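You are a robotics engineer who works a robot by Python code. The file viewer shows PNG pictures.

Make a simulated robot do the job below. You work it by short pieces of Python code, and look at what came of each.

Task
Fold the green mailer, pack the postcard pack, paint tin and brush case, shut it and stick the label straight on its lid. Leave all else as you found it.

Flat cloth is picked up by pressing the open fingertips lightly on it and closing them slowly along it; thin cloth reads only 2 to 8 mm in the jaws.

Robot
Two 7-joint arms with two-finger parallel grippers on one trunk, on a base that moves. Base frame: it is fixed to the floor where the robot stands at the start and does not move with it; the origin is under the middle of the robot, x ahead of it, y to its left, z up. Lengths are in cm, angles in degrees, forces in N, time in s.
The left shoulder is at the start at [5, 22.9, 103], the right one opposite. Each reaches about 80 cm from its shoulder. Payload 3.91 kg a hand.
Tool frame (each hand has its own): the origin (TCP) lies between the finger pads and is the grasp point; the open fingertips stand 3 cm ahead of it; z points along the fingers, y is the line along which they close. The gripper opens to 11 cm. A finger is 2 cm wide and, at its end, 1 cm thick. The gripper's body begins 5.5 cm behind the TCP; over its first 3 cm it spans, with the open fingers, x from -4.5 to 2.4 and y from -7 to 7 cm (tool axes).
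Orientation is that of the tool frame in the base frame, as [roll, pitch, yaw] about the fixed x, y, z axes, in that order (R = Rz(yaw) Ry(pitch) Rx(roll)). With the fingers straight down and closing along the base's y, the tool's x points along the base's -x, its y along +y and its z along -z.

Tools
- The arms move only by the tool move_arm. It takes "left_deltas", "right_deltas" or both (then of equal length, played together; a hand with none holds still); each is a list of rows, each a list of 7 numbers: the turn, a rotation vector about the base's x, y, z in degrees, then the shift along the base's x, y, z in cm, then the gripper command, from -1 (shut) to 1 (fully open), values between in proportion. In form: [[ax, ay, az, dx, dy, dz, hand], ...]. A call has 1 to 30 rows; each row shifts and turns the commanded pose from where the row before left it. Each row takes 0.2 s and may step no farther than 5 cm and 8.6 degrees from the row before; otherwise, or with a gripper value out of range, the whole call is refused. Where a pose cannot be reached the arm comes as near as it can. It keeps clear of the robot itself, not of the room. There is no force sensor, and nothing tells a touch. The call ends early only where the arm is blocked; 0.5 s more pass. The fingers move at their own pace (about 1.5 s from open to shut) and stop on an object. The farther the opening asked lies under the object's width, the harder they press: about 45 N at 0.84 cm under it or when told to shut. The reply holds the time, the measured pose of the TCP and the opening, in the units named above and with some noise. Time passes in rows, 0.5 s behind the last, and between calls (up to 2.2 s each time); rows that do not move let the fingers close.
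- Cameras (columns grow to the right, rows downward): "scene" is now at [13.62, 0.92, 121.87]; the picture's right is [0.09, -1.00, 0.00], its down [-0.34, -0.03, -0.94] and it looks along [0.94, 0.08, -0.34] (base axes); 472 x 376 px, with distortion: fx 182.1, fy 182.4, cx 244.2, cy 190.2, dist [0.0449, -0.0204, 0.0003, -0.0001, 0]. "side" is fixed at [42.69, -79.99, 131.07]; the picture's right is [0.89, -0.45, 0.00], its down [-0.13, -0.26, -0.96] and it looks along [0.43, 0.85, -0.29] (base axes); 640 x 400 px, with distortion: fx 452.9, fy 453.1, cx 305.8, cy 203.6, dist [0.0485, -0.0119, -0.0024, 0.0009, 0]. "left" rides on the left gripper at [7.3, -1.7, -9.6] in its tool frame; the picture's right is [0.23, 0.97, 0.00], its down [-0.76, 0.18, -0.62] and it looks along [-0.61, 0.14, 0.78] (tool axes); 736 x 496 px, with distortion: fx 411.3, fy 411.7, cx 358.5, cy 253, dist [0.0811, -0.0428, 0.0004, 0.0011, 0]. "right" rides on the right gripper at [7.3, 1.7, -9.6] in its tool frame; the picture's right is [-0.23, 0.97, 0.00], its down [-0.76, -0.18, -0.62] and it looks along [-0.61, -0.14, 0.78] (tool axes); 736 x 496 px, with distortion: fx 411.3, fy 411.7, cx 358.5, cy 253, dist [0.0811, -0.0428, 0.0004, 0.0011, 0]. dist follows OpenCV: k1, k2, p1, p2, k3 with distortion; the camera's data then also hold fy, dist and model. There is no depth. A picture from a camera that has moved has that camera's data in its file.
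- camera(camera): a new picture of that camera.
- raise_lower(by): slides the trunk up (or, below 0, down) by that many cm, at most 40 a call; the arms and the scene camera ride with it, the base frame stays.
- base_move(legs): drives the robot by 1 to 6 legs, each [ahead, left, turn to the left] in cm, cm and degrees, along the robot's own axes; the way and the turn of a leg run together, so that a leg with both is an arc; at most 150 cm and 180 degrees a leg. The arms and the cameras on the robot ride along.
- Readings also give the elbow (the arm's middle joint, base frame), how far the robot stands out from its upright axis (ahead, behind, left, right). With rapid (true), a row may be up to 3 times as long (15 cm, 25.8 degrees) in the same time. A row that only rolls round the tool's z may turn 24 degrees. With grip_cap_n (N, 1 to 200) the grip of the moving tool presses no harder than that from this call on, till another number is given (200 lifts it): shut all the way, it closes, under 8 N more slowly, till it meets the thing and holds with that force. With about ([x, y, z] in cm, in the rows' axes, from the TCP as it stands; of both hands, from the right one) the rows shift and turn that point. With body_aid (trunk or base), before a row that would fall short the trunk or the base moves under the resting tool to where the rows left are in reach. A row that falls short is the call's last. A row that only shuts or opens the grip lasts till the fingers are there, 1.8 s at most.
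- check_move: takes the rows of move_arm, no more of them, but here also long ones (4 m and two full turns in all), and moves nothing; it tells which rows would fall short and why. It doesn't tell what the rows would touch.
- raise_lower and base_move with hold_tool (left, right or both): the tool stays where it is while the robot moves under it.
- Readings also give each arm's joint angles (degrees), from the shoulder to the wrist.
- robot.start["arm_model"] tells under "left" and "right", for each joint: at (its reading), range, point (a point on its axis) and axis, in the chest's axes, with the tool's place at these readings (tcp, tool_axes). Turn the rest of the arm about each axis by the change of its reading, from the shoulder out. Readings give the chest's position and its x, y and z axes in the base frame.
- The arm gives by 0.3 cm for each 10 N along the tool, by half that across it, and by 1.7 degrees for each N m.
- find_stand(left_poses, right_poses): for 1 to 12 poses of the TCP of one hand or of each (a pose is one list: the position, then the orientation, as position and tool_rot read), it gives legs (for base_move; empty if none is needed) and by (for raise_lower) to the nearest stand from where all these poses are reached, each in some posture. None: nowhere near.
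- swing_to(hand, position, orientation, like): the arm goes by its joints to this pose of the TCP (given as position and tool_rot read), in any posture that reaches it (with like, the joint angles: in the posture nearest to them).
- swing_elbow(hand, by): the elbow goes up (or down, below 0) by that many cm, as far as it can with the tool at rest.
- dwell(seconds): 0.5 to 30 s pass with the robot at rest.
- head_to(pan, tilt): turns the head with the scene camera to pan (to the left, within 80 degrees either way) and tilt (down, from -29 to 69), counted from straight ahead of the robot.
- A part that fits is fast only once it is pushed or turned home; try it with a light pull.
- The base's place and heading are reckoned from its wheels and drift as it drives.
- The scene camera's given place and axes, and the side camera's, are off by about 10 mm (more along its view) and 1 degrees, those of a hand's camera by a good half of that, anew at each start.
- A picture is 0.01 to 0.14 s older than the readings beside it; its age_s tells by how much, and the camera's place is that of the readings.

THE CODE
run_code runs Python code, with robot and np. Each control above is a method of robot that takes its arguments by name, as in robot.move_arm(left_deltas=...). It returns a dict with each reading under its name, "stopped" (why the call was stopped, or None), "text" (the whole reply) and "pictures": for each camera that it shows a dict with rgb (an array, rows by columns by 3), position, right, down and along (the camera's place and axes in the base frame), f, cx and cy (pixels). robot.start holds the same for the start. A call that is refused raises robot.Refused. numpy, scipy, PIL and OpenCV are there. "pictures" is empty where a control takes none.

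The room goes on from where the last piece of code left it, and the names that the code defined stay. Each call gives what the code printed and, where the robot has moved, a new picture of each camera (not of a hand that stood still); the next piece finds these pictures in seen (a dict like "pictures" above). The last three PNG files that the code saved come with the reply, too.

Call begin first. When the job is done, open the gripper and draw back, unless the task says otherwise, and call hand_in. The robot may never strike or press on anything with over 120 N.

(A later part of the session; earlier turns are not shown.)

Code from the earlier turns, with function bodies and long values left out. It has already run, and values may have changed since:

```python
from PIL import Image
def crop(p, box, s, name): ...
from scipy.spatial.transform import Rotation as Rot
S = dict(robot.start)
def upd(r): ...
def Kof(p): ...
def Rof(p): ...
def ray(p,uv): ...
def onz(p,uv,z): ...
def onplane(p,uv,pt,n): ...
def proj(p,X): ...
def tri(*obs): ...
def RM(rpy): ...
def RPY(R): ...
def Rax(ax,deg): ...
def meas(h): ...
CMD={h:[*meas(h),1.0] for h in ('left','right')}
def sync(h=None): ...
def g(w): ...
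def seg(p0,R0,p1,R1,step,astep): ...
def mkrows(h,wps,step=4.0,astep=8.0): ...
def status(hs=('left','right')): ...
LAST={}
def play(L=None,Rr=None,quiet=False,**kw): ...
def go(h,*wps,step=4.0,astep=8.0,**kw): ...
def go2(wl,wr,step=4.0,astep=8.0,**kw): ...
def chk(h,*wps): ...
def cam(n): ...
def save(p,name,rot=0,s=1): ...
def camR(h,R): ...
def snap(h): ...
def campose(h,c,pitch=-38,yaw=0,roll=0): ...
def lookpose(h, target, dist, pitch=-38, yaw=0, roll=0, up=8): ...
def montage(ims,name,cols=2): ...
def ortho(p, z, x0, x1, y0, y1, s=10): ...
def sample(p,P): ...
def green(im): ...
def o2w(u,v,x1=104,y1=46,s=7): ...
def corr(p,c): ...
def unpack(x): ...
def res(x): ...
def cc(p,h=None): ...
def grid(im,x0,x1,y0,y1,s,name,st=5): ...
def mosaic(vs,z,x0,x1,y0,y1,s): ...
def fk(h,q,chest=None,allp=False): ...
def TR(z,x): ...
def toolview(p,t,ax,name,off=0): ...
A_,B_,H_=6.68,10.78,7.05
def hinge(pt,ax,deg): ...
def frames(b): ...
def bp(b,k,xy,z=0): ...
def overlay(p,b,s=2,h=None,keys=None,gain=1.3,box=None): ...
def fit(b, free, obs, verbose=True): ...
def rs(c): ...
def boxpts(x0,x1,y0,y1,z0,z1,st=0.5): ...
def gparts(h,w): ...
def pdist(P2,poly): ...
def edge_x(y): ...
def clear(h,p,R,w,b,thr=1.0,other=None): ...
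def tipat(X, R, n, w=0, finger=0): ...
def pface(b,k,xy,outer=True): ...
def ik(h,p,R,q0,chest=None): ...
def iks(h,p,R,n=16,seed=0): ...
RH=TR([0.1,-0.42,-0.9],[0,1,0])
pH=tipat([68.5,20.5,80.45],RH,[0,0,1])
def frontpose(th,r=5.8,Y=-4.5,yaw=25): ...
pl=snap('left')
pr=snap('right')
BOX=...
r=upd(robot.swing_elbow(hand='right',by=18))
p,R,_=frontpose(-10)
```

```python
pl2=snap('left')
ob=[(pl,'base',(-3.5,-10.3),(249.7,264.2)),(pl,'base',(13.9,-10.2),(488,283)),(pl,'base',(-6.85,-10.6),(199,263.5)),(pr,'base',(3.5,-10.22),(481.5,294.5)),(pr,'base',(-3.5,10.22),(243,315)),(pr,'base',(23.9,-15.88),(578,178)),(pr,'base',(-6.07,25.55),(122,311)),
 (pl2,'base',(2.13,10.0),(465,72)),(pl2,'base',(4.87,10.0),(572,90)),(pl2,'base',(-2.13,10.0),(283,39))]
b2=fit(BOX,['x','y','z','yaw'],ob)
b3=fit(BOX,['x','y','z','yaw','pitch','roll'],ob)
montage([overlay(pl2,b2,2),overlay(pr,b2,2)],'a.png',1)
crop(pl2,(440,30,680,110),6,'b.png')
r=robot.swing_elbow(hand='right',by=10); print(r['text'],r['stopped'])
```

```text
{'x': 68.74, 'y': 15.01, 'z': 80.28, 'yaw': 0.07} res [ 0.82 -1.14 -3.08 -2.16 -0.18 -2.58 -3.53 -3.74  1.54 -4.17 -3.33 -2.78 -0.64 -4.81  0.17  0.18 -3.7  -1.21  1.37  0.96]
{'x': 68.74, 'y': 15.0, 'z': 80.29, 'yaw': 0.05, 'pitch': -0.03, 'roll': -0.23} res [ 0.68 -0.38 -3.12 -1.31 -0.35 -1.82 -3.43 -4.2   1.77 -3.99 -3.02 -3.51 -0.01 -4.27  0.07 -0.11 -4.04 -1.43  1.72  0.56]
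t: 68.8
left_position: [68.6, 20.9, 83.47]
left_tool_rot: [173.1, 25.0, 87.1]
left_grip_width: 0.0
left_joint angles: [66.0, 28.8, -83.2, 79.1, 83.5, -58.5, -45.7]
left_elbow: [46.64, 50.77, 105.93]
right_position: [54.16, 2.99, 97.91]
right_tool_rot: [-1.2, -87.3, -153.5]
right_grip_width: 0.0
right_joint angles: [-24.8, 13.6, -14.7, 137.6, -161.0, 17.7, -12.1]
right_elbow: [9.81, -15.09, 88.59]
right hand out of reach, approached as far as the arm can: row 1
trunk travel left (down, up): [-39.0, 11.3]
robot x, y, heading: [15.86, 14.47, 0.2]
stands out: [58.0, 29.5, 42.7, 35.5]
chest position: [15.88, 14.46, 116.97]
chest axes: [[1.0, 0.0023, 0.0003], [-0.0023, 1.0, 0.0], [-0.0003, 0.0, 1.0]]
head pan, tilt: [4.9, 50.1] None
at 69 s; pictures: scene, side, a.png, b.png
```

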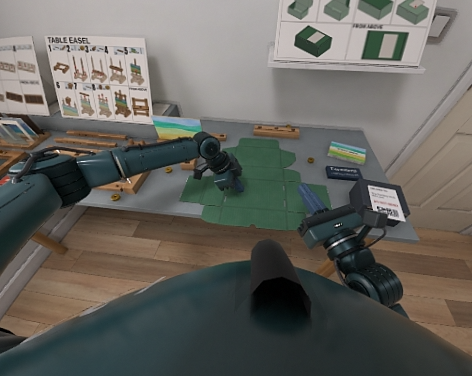

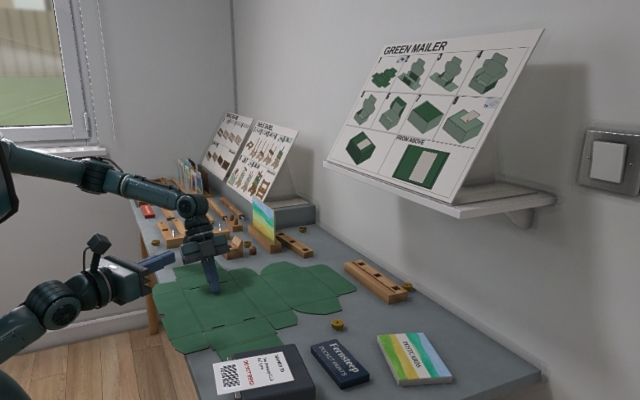

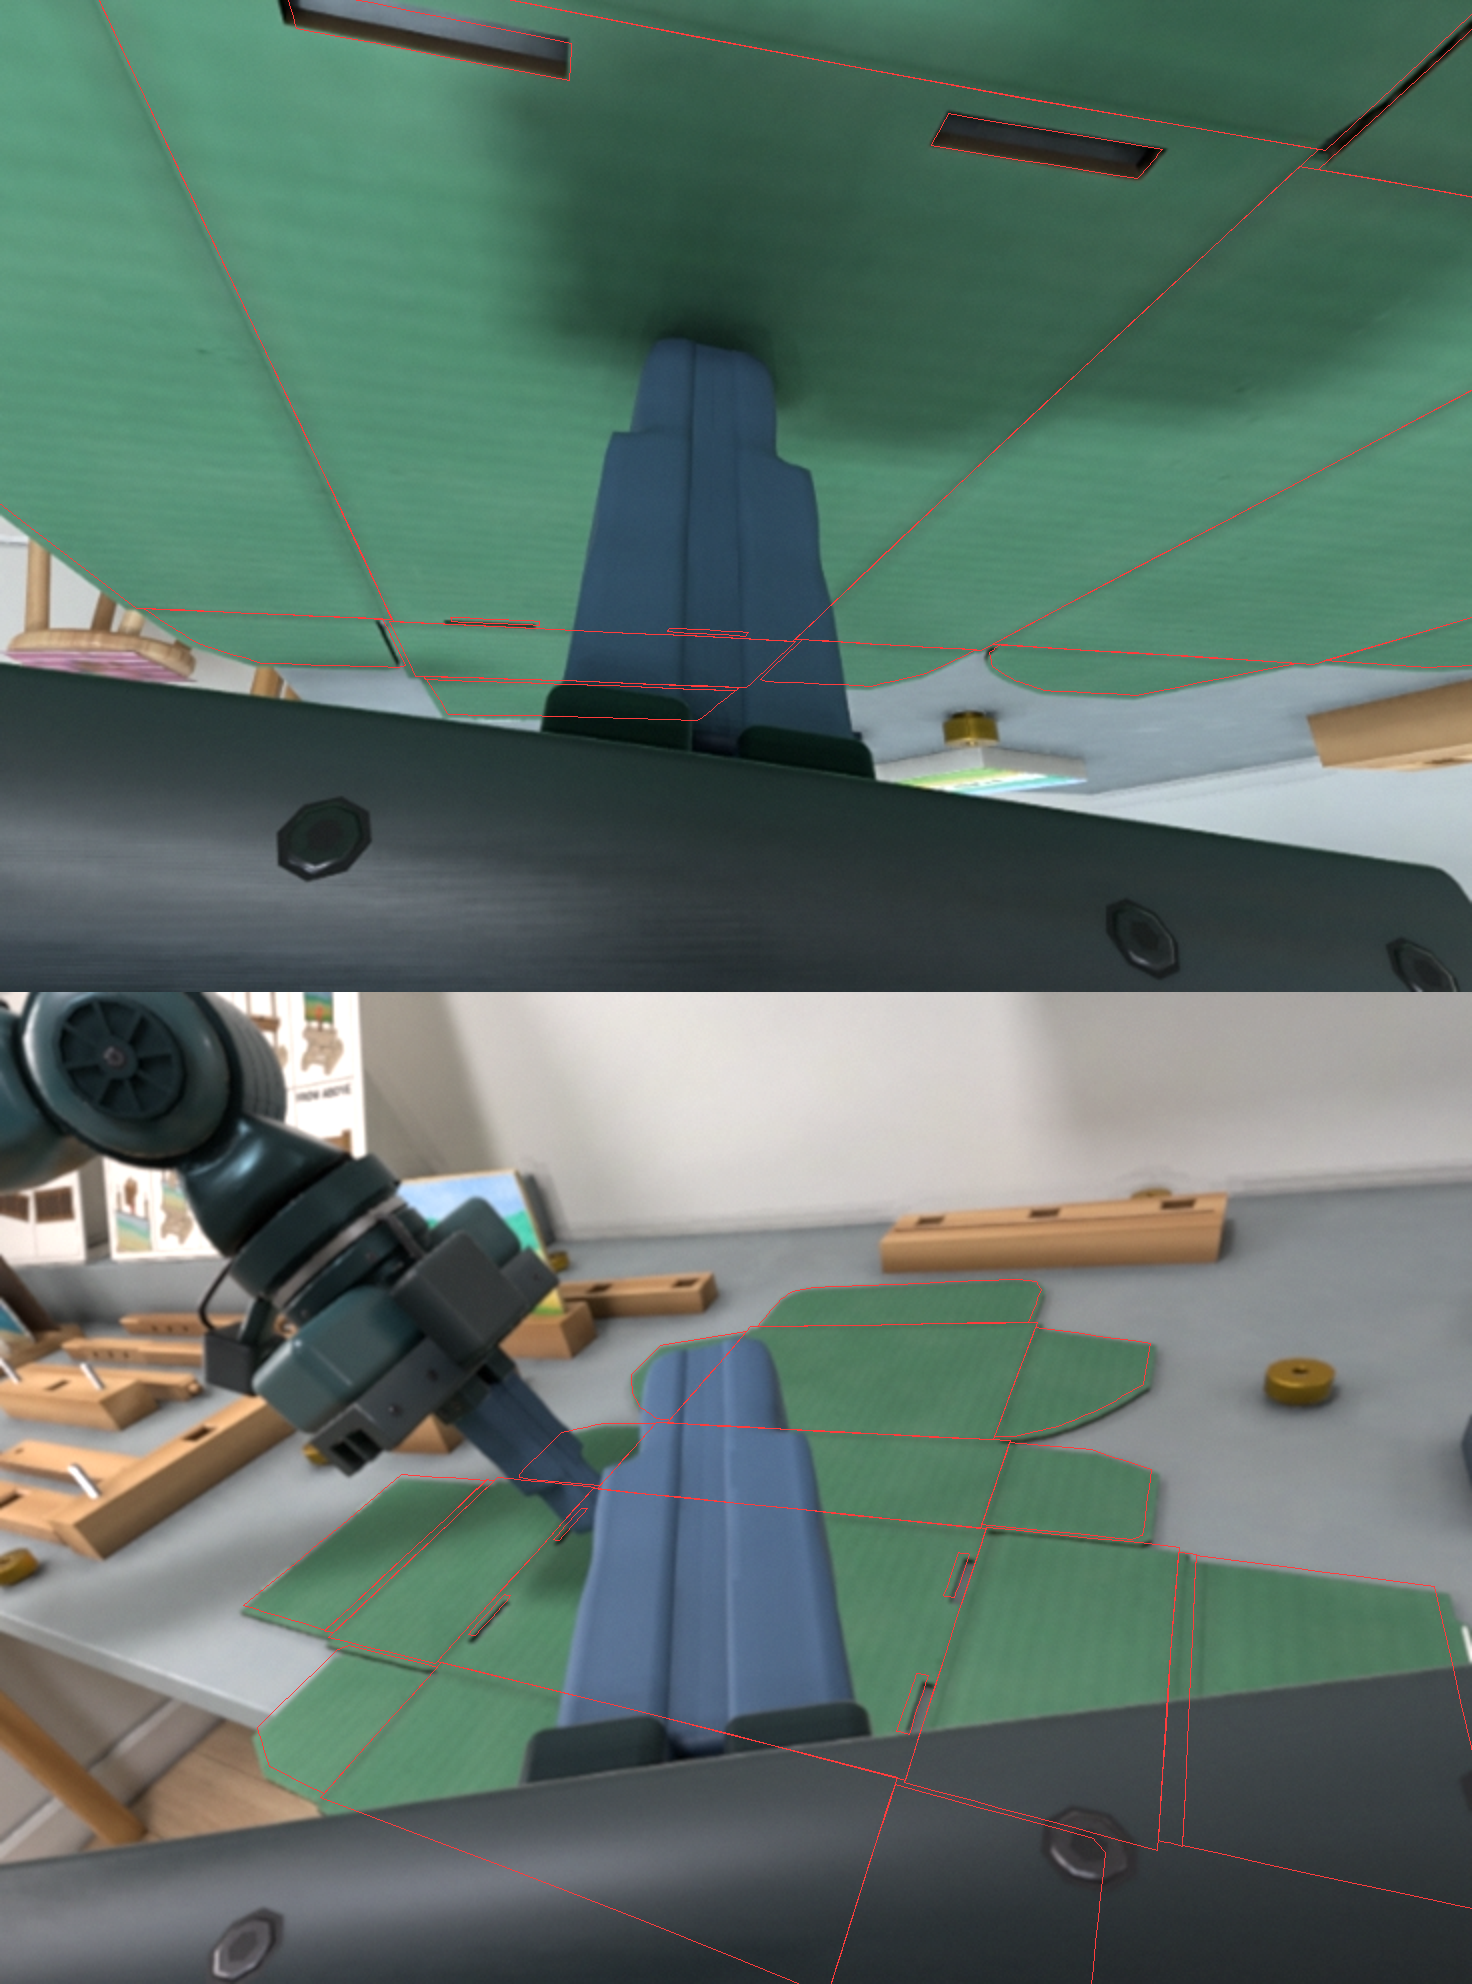

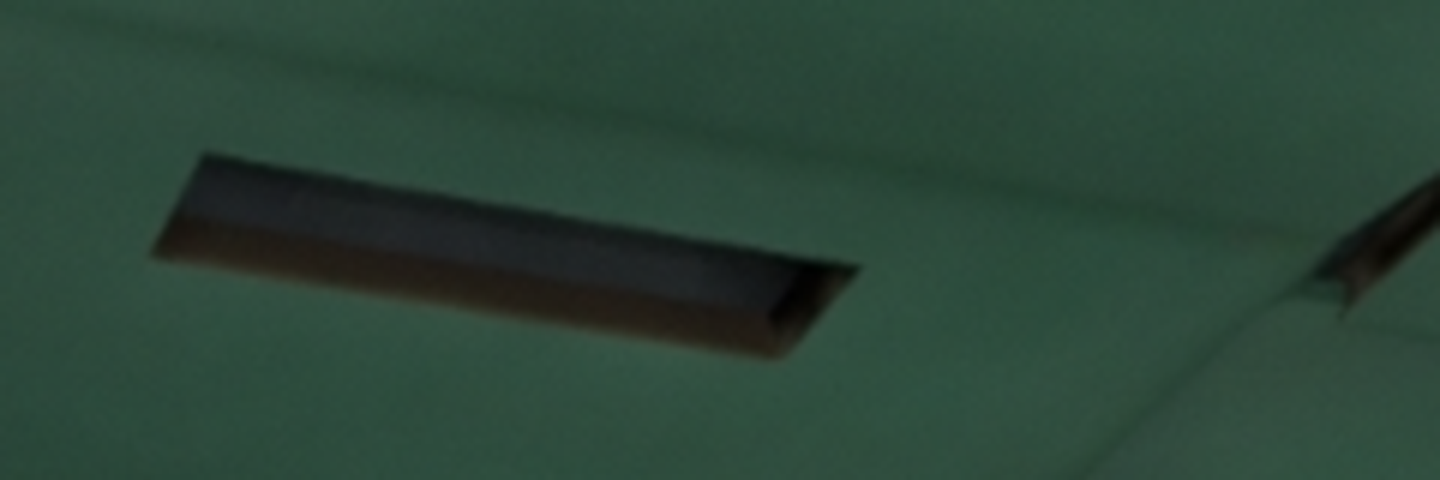

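```python
def swing(h,p,R,like=None):
    a=dict(hand=h,position=[float(x) for x in p],orientation=[float(x) for x in RPY(R)])
    if like is not None: a['like']=[float(x) for x in like]
    try: r=upd(robot.swing_to(**a))
    except robot.Refused as e: print('REFUSED',e); return False
    if r['stopped']: print('STOPPED',r['stopped']); sync(h)
    else: CMD[h][0]=np.array(p,float); CMD[h][1]=R
    status([h]); return not r['stopped']
p,R,_=frontpose(-10)
q,e=ik('right',np.array([52,2,96.]),R,np.array([30,45,-90,120,-89,-71,-61.])); print(q,e,fk('right',q,allp=True)[2][3])
swing('right',[52,2,96],R,q)
chk('right',([49,6,92],R),([49,6,78],R),(p,R),*[frontpose(t)[:2] for t in (20,45,70,90,120,135)])
for dz in (-0.4,-0.6,-0.8,-1.0):
    go('left',(pH+[0,0,dz],RH),step=1,quiet=True); e=meas('left')[0]-CMD['left'][0]; print(dz,e,Rot.from_matrix(meas('left')[1]@RH.T).as_rotvec(degrees=True),S['left_joint angles'])
    if e[2]>0.35: break
```

```text
[ 34.3   61.2  -92.22 136.98 -67.73 -59.94 -73.63] 0.0006746717356566711 [ 30.33 -34.61 103.15]
right pos [51.9   1.97 95.92] rpy [   2.6  -86.8 -157.4] w 0.0 err [-0.1  -0.03 -0.08] [-0.05 -0.24  0.2 ] J [31.5, 61.2, -89.4, 136.7, -68.4, -58.6, -74.0] elb [29.84, -34.8, 102.77]
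right hand would fall short: row 2 (row 2: the arm would meet the robot's body; short by 0.6 cm and 0.0 degrees; another posture of the arm reaches the last pose; with body_aid the robot looks for a place from which the rows are in reach)
-0.4 [-0.01  0.04  0.16] [-0.28  0.09 -0.  ] [65.9, 28.9, -83.2, 79.1, 83.5, -58.4, -45.7]
-0.6 [-0.01  0.04  0.35] [-0.28 -0.   -0.06] [65.9, 28.9, -83.2, 79.1, 83.4, -58.4, -45.7]
at 73 s; pictures: scene, right, side
```

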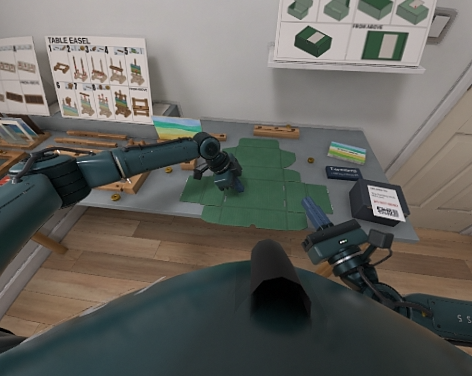

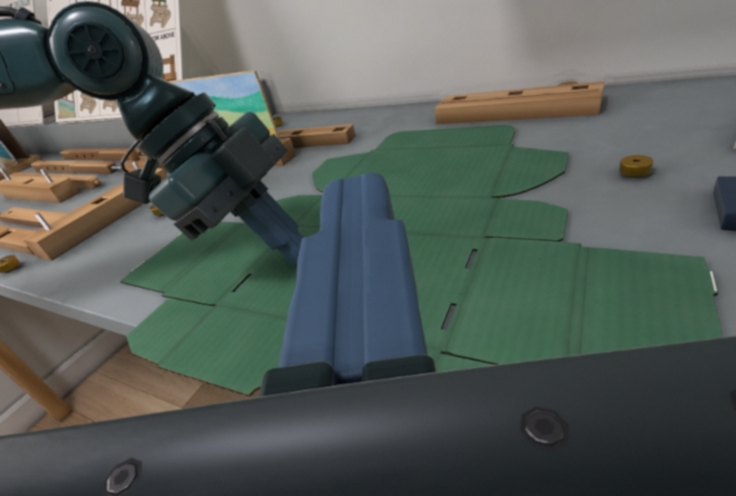

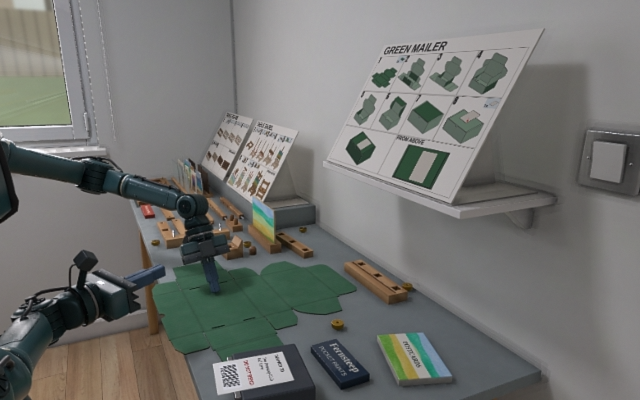

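```python
BOX.update(x=68.6,y=14.85,z=80.3,yaw=0); ZT=80.1
p,R,_=frontpose(-8,r=6.0)
r=chk('right',([50.3,4,92],R),([50.3,4,78],R),(p,R),*[frontpose(t)[:2] for t in (20,45,70,90,120,135)])
if 'every' in r['text']:
    go('right',([50.3,4,92],R),([50.3,4,78],R),step=3)
    go('right',(p,R),step=1.5)
    pr=snap('right')
    go('right',*[frontpose(t,r=6.0)[:2] for t in range(0,46,5)],step=1.5)
    pl=snap('left'); montage([overlay(pr,BOX,1.2),overlay(pl,dict(BOX,F=45),1.2)],'a.png')
```

```text
every row is in reach
right pos [50.21  4.13 78.19] rpy [   1.5  -87.  -156.2] w 0.0 err [-0.09  0.13  0.19] [-0.07 -0.03  0.3 ] J [21.0, 43.4, -95.2, 101.3, -90.4, -64.8, -52.8] elb [29.38, -28.03, 94.56]
right pos [53.38  8.78 78.16] rpy [   1.   -87.1 -155.8] w 0.0 err [-0.06 -0.1   0.11] [-0.09  0.07  0.2 ] J [23.6, 34.9, -93.4, 96.4, -85.4, -61.9, -56.7] elb [31.32, -24.48, 92.85]
right pos [54.05  9.74 84.12] rpy [-179.   -76.2   23.8] w 0.0 err [-0.29 -0.08  0.05] [ 0.2   0.14 -0.23] J [28.2, 40.4, -88.0, 118.8, -49.6, -57.2, -87.5] elb [33.11, -26.92, 95.18]
at 78 s; pictures: scene, right, left, side, a.png
```

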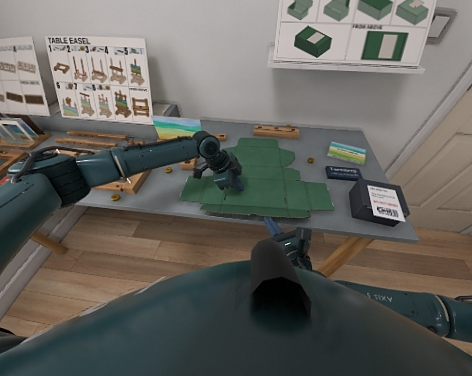

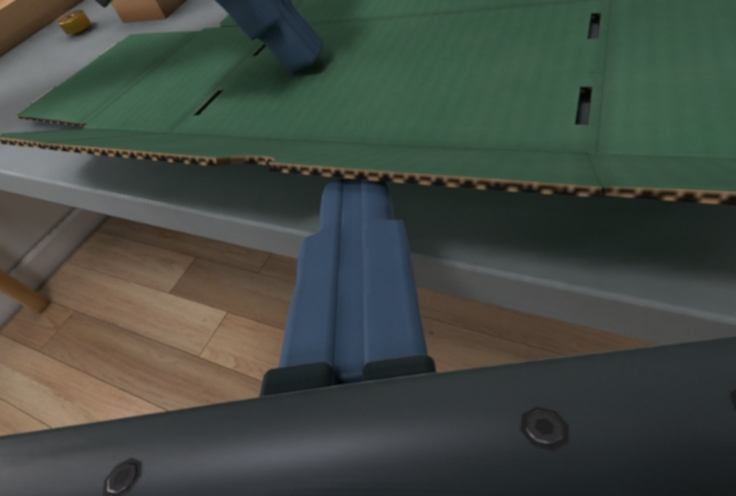

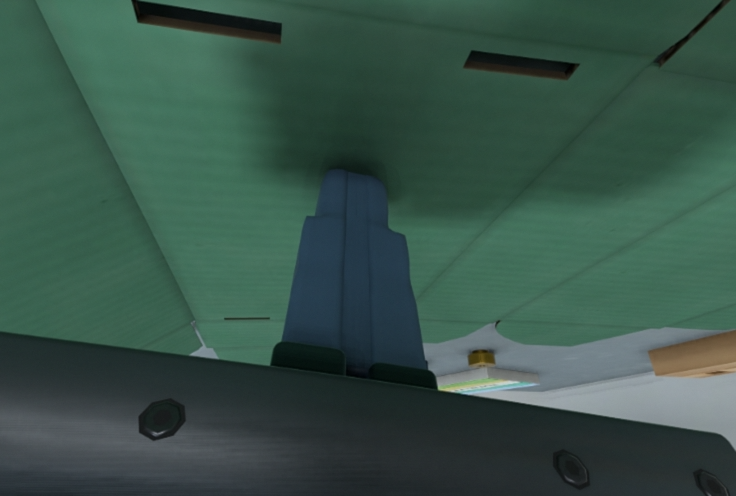

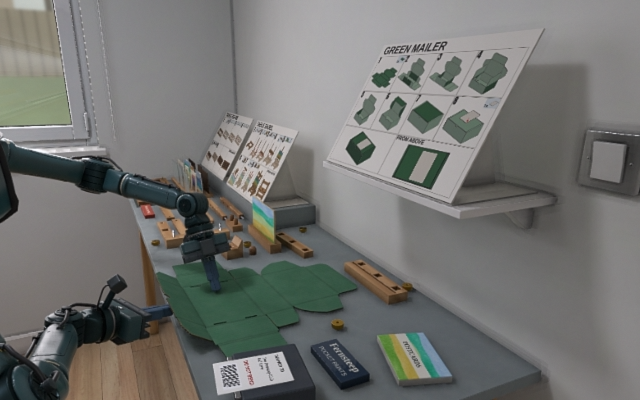

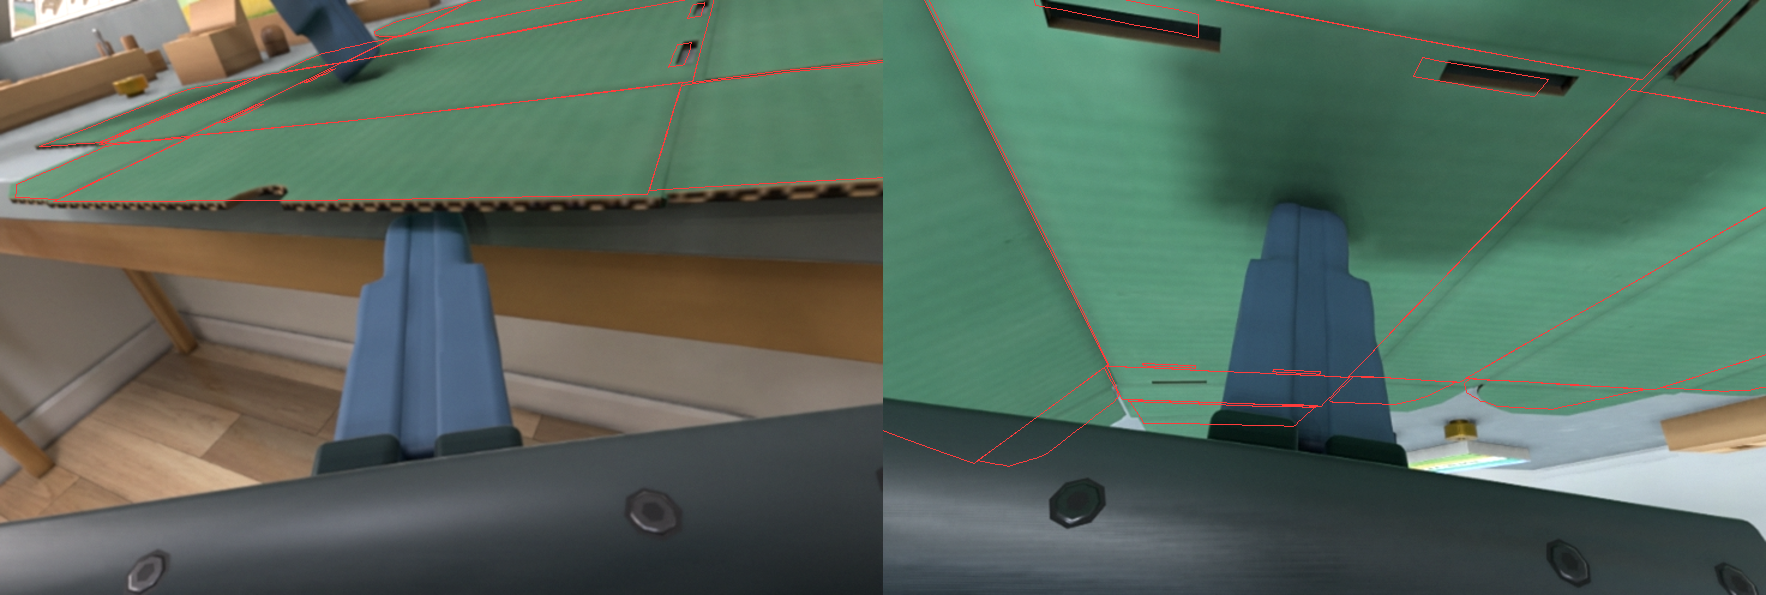

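```python
def show(b,hs=('right','side'),name='a.png',s=1.3,sbox=(130,200,380,370)):
    ims=[];out={}
    for h in hs:
        p=snap(h); out[h]=p
        ims.append(overlay(p,b,s*496/(sbox[3]-sbox[1]),box=sbox) if h=='side' else overlay(p,b,s))
    H=max(i.shape[0] for i in ims); Image.fromarray(np.concatenate([np.pad(i,((0,H-i.shape[0]),(0,0),(0,0))) for i in ims],1)).save(name); return out
ps45=snap('side')
go('right',*[frontpose(t,r=6.0)[:2] for t in (40,30,20,10)],step=1.5,quiet=True)
go('right',([50,7,82],None),([50,4,92],frontpose(70)[1]),step=2)
o=show(dict(BOX,F=20))
```

```text
right pos [49.99  3.98 91.28] rpy [-179.9  -64.7   25.1] w 0.0 err [-0.01 -0.02 -0.72] [ 0.97 -1.97  0.19] J [33.4, 56.1, -85.7, 143.7, -25.1, -64.3, -102.4] elb [31.54, -32.82, 101.08]
at 82 s; pictures: scene, right, left, side, a.png
```

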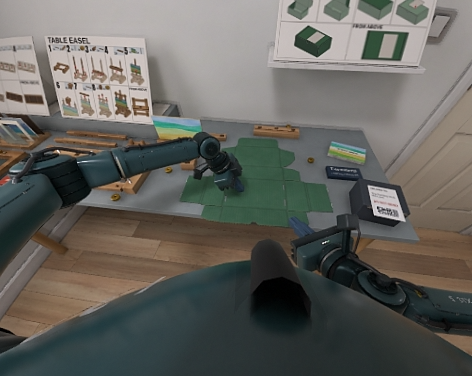

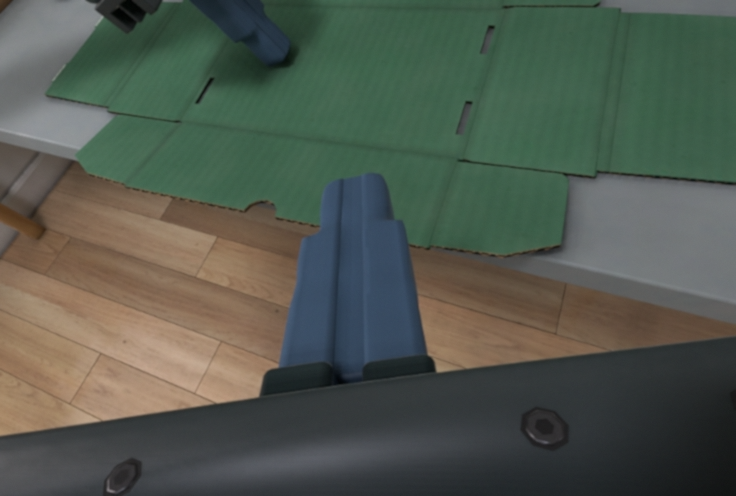

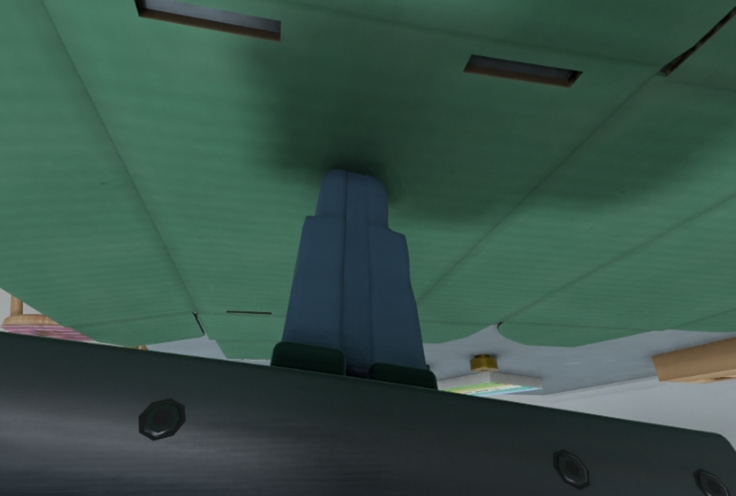

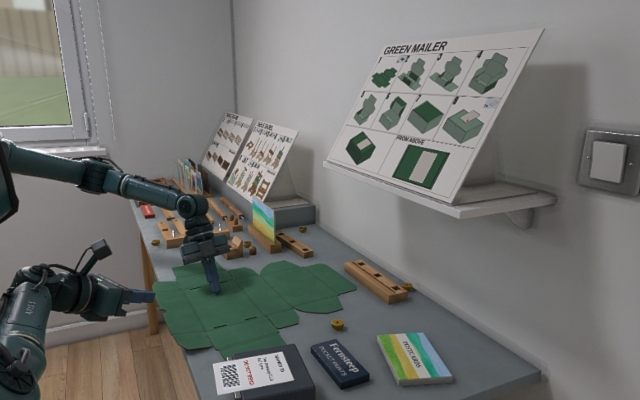

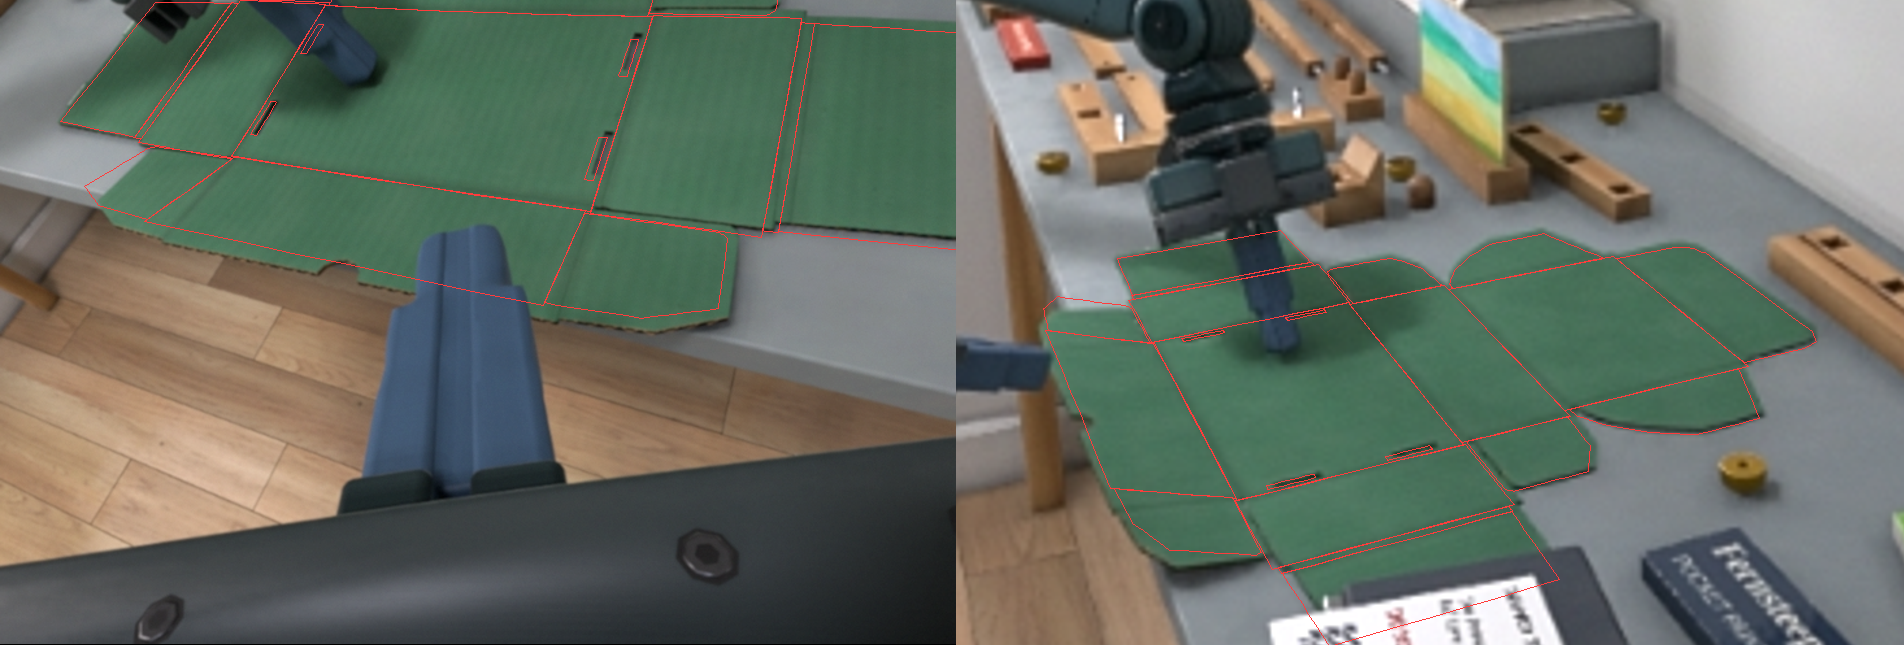

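```python
print(LAST['r']['text'])
def play(L=None,Rr=None,quiet=False,**kw):
    n=max(len(L or []),len(Rr or []))
    def pad(rows,h):
        if rows is None: return None
        return [list(map(float,r)) for r in rows]+[[0,0,0,0,0,0,float(rows[-1][6])]]*(n-len(rows))
    L=pad(L,'left');Rr=pad(Rr,'right'); hs=[h for h,x in (('left',L),('right',Rr)) if x]
    for i in range(0,n,30):
        a={}
        if L: a['left_deltas']=L[i:i+30]
        if Rr: a['right_deltas']=Rr[i:i+30]
        r=upd(robot.move_arm(**a,**kw)); LAST['r']=r
        for h,rows in (('left',L),('right',Rr)):
            if rows:
                for q in rows[i:i+30]:
                    CMD[h][0]=CMD[h][0]+np.array(q[3:6]); CMD[h][1]=Rot.from_rotvec(q[:3],degrees=True).as_matrix()@CMD[h][1]; CMD[h][2]=q[6]
        extra=[l for l in r['text'].split('\n') if l.split(':')[0] not in robot.start]
        if extra: print('NOTE',extra)
        if r['stopped'] or any(('reach' in l or 'short' in l or 'blocked' in l) for l in extra):
            print('STOPPED',r['stopped']); status(hs)
            for h in hs: sync(h)
            raise RuntimeError('move ended early')
    if not quiet: status(hs)
    return True
sync('right')
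def frontpose(th,r=5.2,Y=-1.0,yaw=30):
    b=dict(BOX,F=th); X,n=pface(b,'F',(-A_-r,Y)); p=np.radians(max(-3,(th-20)*0.5))
    R=TR([np.cos(p)*np.cos(np.radians(yaw)),np.cos(p)*np.sin(np.radians(yaw)),-np.sin(p)],[0,0,1]); return tipat(X,R,n),R,b
pH=tipat([69.5,16.5,80.15],RH,[0,0,1])
for th in (2,10,20,30,90,125,135):
    p,R,b=frontpose(th,r=6 if th<25 else 5.2,Y=-3 if th<25 else -1); print(th,p,clear('right',p,R,0,b,1.0,other=(pH,RH,0)),clear('left',pH,RH,0,b,2))
p,R,_=frontpose(0,r=6,Y=-3)
chk('right',([50.3,4,84],R),([50.3,5,79],R),(p,R),*[frontpose(t)[:2] for t in (30,45,70,90,120,135)])
```

```text
t: 81.6
left_position: [68.7, 20.96, 83.3]
left_tool_rot: [172.8, 25.1, 87.0]
left_grip_width: 0.0
left_joint angles: [65.9, 28.8, -83.1, 79.1, 83.3, -58.2, -45.7]
left_elbow: [46.32, 50.57, 105.69]
right_position: [49.99, 3.98, 91.28]
right_tool_rot: [-179.9, -64.7, 25.1]
right_grip_width: 0.0
right_joint angles: [33.4, 56.1, -85.7, 143.7, -25.1, -64.3, -102.4]
right_elbow: [31.54, -32.82, 101.08]
right hand out of reach, approached as far as the arm can: row 9 (row 9: joint 4 at its end (1 is at the shoulder); short by 0.8 cm and 2.0 degrees)
right joints allow a turn about the tool's z of: [280.0, -110.0]
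trunk travel left (down, up): [-39.0, 11.3]
robot x, y, heading: [15.86, 14.47, 0.2]
stands out: [58.0, 29.5, 42.7, 53.5]
chest position: [15.89, 14.39, 117.03]
chest axes: [[1.0, 0.0023, 0.0004], [-0.0023, 1.0, 0.0001], [-0.0004, -0.0001, 1.0]]
head pan, tilt: [4.9, 50.1]
2 [53.33 10.45 79.13] {'f+:table': 0.73, 'f+:F': 0.0, 'f-:F': 0.02, 'hands': 12.4} {'f+:table': 0.17, 'f+:base': -0.03, 'f-:table': 0.05, 'f-:base': -0.07}
10 [53.26 10.7  79.92] {'f+:table': 0.82, 'f+:F': 0.0, 'f-:F': 0.09, 'hands': 11.8} {'f+:table': 0.17, 'f+:base': -0.03, 'f-:table': 0.05, 'f-:base': -0.07}
20 [53.31 10.91 81.08] {'f+:table': 0.82, 'f+:F': 0.0, 'f-:F': 0.18, 'hands': 11.0} {'f+:table': 0.17, 'f+:base': -0.03, 'f-:table': 0.05, 'f-:base': -0.07}
30 [54.27 13.02 81.92] {'f+:table': 0.51, 'f+:F': -0.0, 'f-:table': 0.76, 'f-:F': 0.26, 'hands': 9.1} {'f+:table': 0.17, 'f+:base': -0.03, 'f-:table': 0.05, 'f-:base': -0.07}
90 [58.67 13.21 86.31] {'f+:F': 0.0, 'f-:F': 0.52, 'hands': 4.4} {'f+:table': 0.17, 'f+:base': -0.03, 'f-:table': 0.05, 'f-:base': -0.07, 'body:F': 1.53}
125 [62.17 13.49 86.5 ] {'f+:F': 0.0, 'f-:F': 0.43, 'hands': 2.7} {'f+:table': 0.17, 'f+:base': -0.03, 'f-:table': 0.05, 'f-:base': -0.07, 'f-:F': 1.77, 'body:F': 0.94, 'cam:eFL': 1.9}
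135 [63.2  13.64 86.27] {'f+:F': 0.0, 'f-:F': 0.37, 'hands': 2.3} {'f+:table': 0.17, 'f+:base': -0.03, 'f-:table': 0.05, 'f-:base': -0.07, 'f-:F': 1.01, 'body:F': 1.82}
every row is in reach
at 82 s; pictures: scene, side
```

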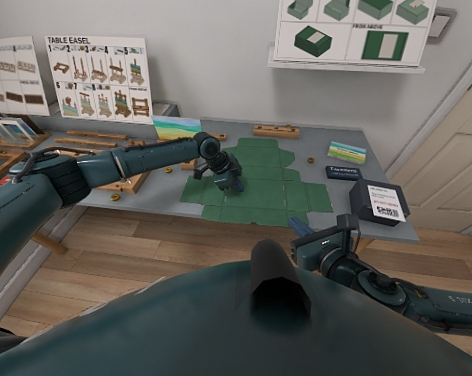

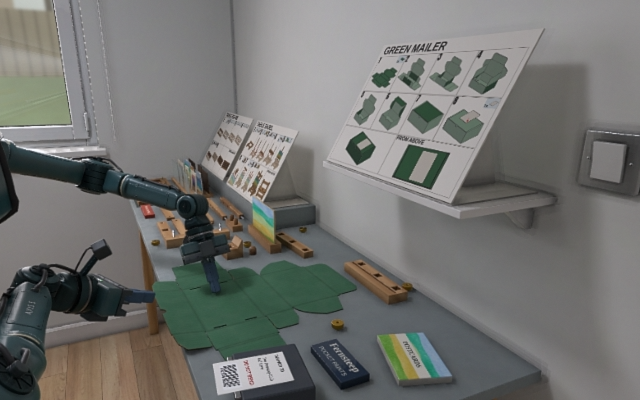

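```python
RH=TR([-0.08,-0.36,-0.93],[0,1,0]); pH=tipat([70.5,16.5,80.15],RH,[0,0,1])
print([clear('left',pH,RH,0,dict(BOX,F=t),2.5) for t in (100,125)])
go('left',(CMD['left'][0]+[0,0,2.5],None),(pH+[0,0,2],RH),(pH+[0,0,0.3],RH),step=2,quiet=True)
go('left',(pH+[0,0,-0.4],RH),step=0.4)
p,R,_=frontpose(0,r=6,Y=-3)
go('right',([50.3,4,84],R),([50.3,5,79],R),(p,R),step=2.5,quiet=True)
go('right',*[frontpose(t,r=6,Y=-3)[:2] for t in (10,20,30)],*[frontpose(t,r=5.6,Y=-2)[:2] for t in (40,50)],*[frontpose(t)[:2] for t in (60,70,80,90,100)],step=1.2)
o1=show(dict(BOX,F=100),name='a.png')
go('right',*[frontpose(t)[:2] for t in (90,80,70,60,50)],step=1.2,quiet=True)
go('right',(CMD['right'][0]+[-1,-3,1],None))
o2=show(dict(BOX,F=70),name='b.png')
```

```text
[{'f+:table': 0.05, 'f+:base': -0.08, 'f-:table': 0.14, 'f-:base': -0.06, 'body:F': 2.19}, {'f+:table': 0.05, 'f+:base': -0.08, 'f-:table': 0.14, 'f-:base': -0.06, 'body:F': 1.99}]
NOTE ["left joints allow a turn about the tool's z of: [120.0, -220.0]"]
NOTE ["left joints allow a turn about the tool's z of: [120.0, -220.0]"]
left pos [70.46 16.82 83.51] rpy [-174.7   21.4   91.8] w 0.0 err [0.05 0.13 0.5 ] [-0.39  0.02 -0.1 ] J [69.6, 13.7, -83.5, 57.4, 92.4, -70.0, -50.4] elb [49.55, 42.91, 106.53]
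NOTE ["right joints allow a turn about the tool's z of: [220.0, -110.0]"]
NOTE ["right joints allow a turn about the tool's z of: [160.0, -120.0]"]
right pos [59.4  13.57 86.65] rpy [-180.   -50.    29.9] w 0.0 err [-0.25  0.31  0.12] [ 0.   0.  -0.1] J [48.3, 32.2, -82.7, 117.8, 9.1, -63.8, -117.6] elb [41.72, -23.38, 99.03]
NOTE ["right joints allow a turn about the tool's z of: [170.0, -120.0]"]
NOTE ["right joints allow a turn about the tool's z of: [210.0, -120.0]"]
right pos [54.31 10.43 85.02] rpy [179.8 -74.7  30. ] w 0.0 err [0.05 0.33 0.12] [-0.2   0.23 -0.19] J [26.6, 41.9, -82.9, 121.1, -44.1, -49.6, -94.3] elb [32.03, -27.56, 95.21]
at 91 s; pictures: scene, right, left, side, a.png, b.png
```

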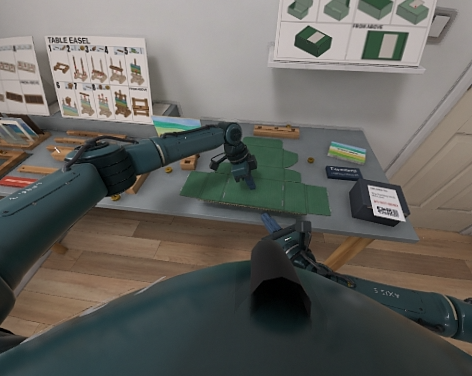

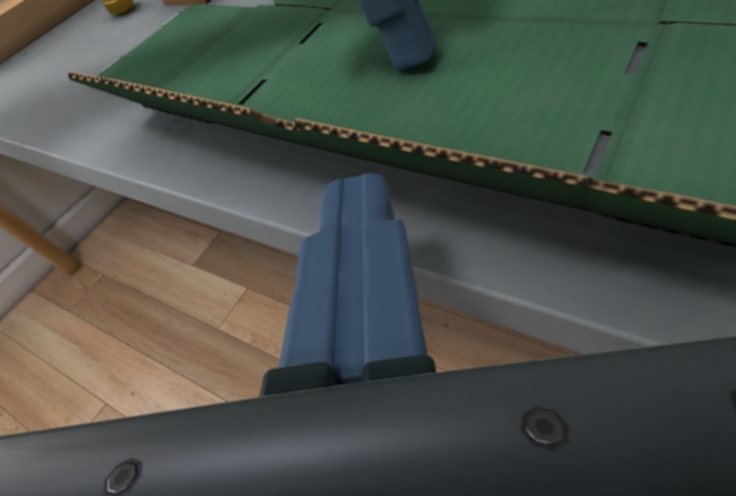

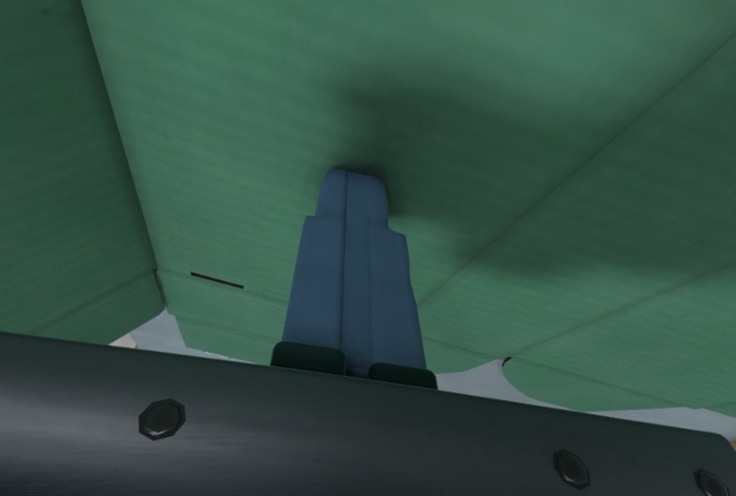

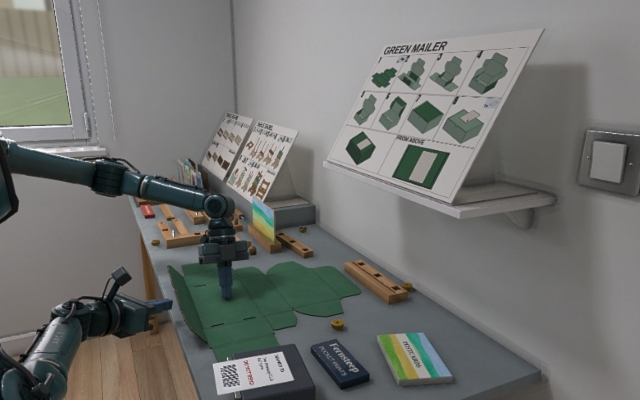

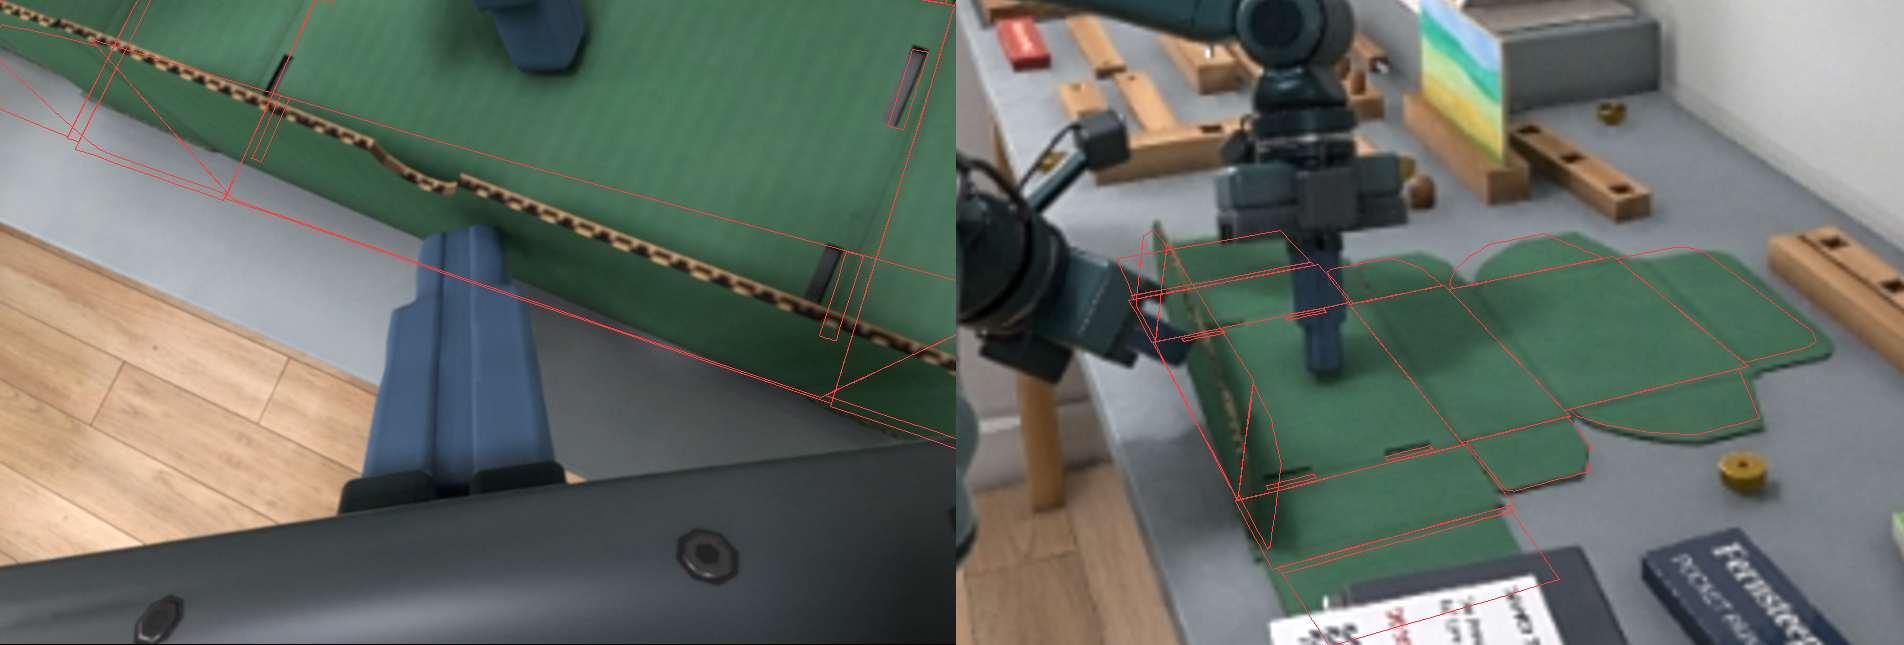

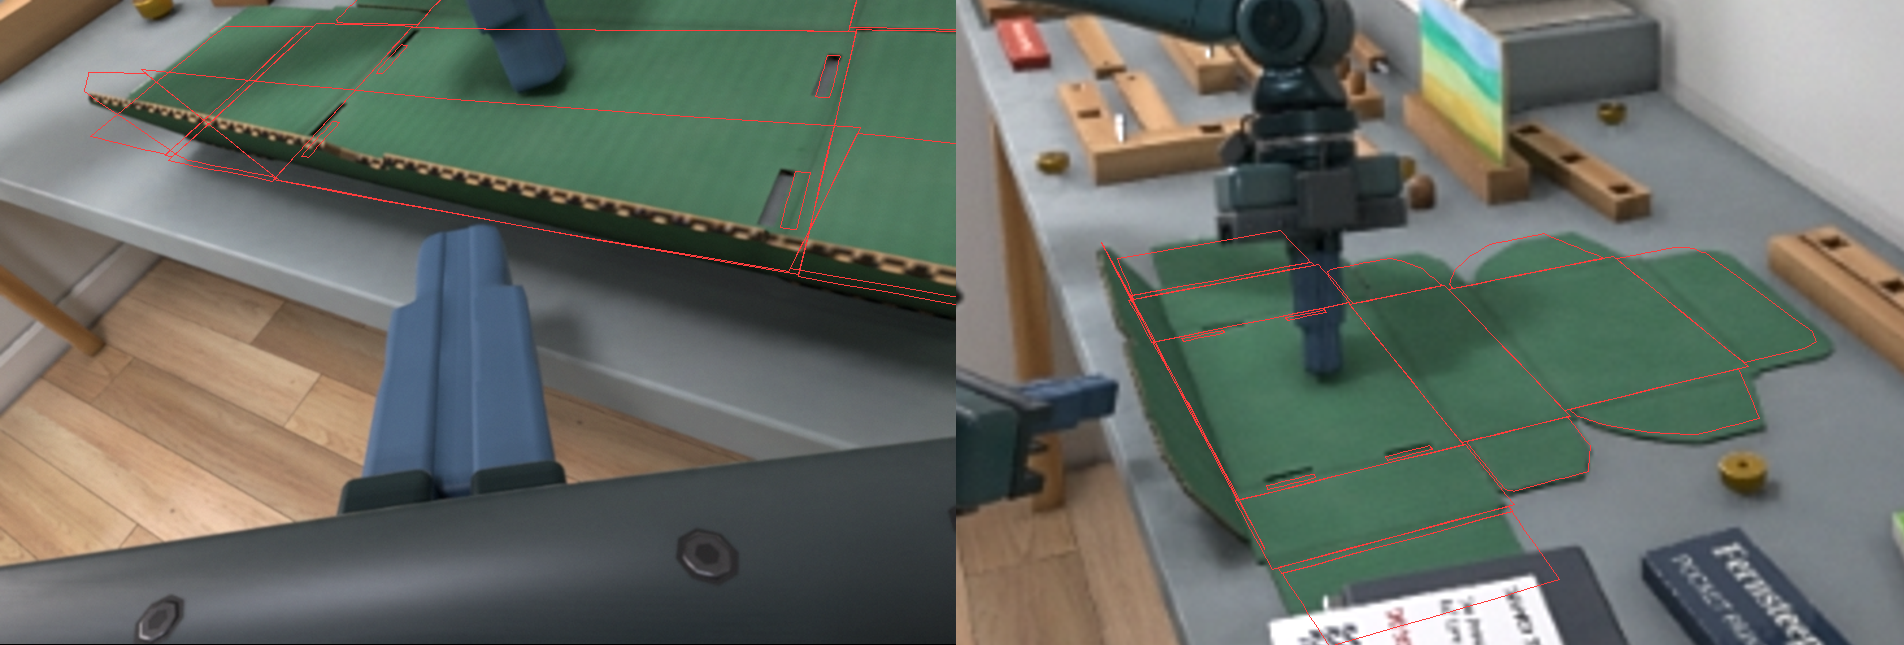

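```python
def sx(u,v,sbox=(130,200,380,370),s=1.3,off=956):
    k=s*496/(sbox[3]-sbox[1]); return ((u-off)/k+sbox[0]-.5, v/k+sbox[1]-.5)
pr,ps=o2['right'],o2['side']
BOX=fit(BOX,['x','y','yaw','F'],[(pr,'base',(3.5,-10.22),(637,57)),(pr,'base',(3.5,10.22),(311,33)),(pr,'base',(-3.5,10.22),(254,92)),(pr,'F',(-13.73,-1.1),(297,121)),(pr,'eFL',(-11.95,16.75),(70,74)),(ps,'base',(23.9,-15.88),sx(1762,430)),(ps,'base',(-3.5,-10.22),sx(1288,474)),(ps,'base',(3.5,-10.22),sx(1410,451))])
pr=o1['right']
b=fit(dict(BOX,F=90),['F','pitch'],[(pr,'F',(-13.73,-1.1),(461/1.3,174/1.3)),(pr,'F',(-13.73,1.1),(374/1.3,139/1.3)),(pr,'base',(3.5,-10.22),(908/1.3,86/1.3))])
upd(robot.dwell(seconds=10)); o=show(BOX)
```

```text
{'x': 69.34, 'y': 15.08, 'yaw': -3.95, 'F': 52.21} res [-0.38  0.65  0.34  0.7  -0.61 -0.1  -0.58 -1.14  1.95  2.46  1.01 -0.02  0.34  0.76 -0.23  0.31]
{'F': 85.46, 'pitch': 2.73} res [ 2.71  0.32  0.73  1.37 -3.05  3.91]
at 101 s; pictures: scene, side, a.png
```

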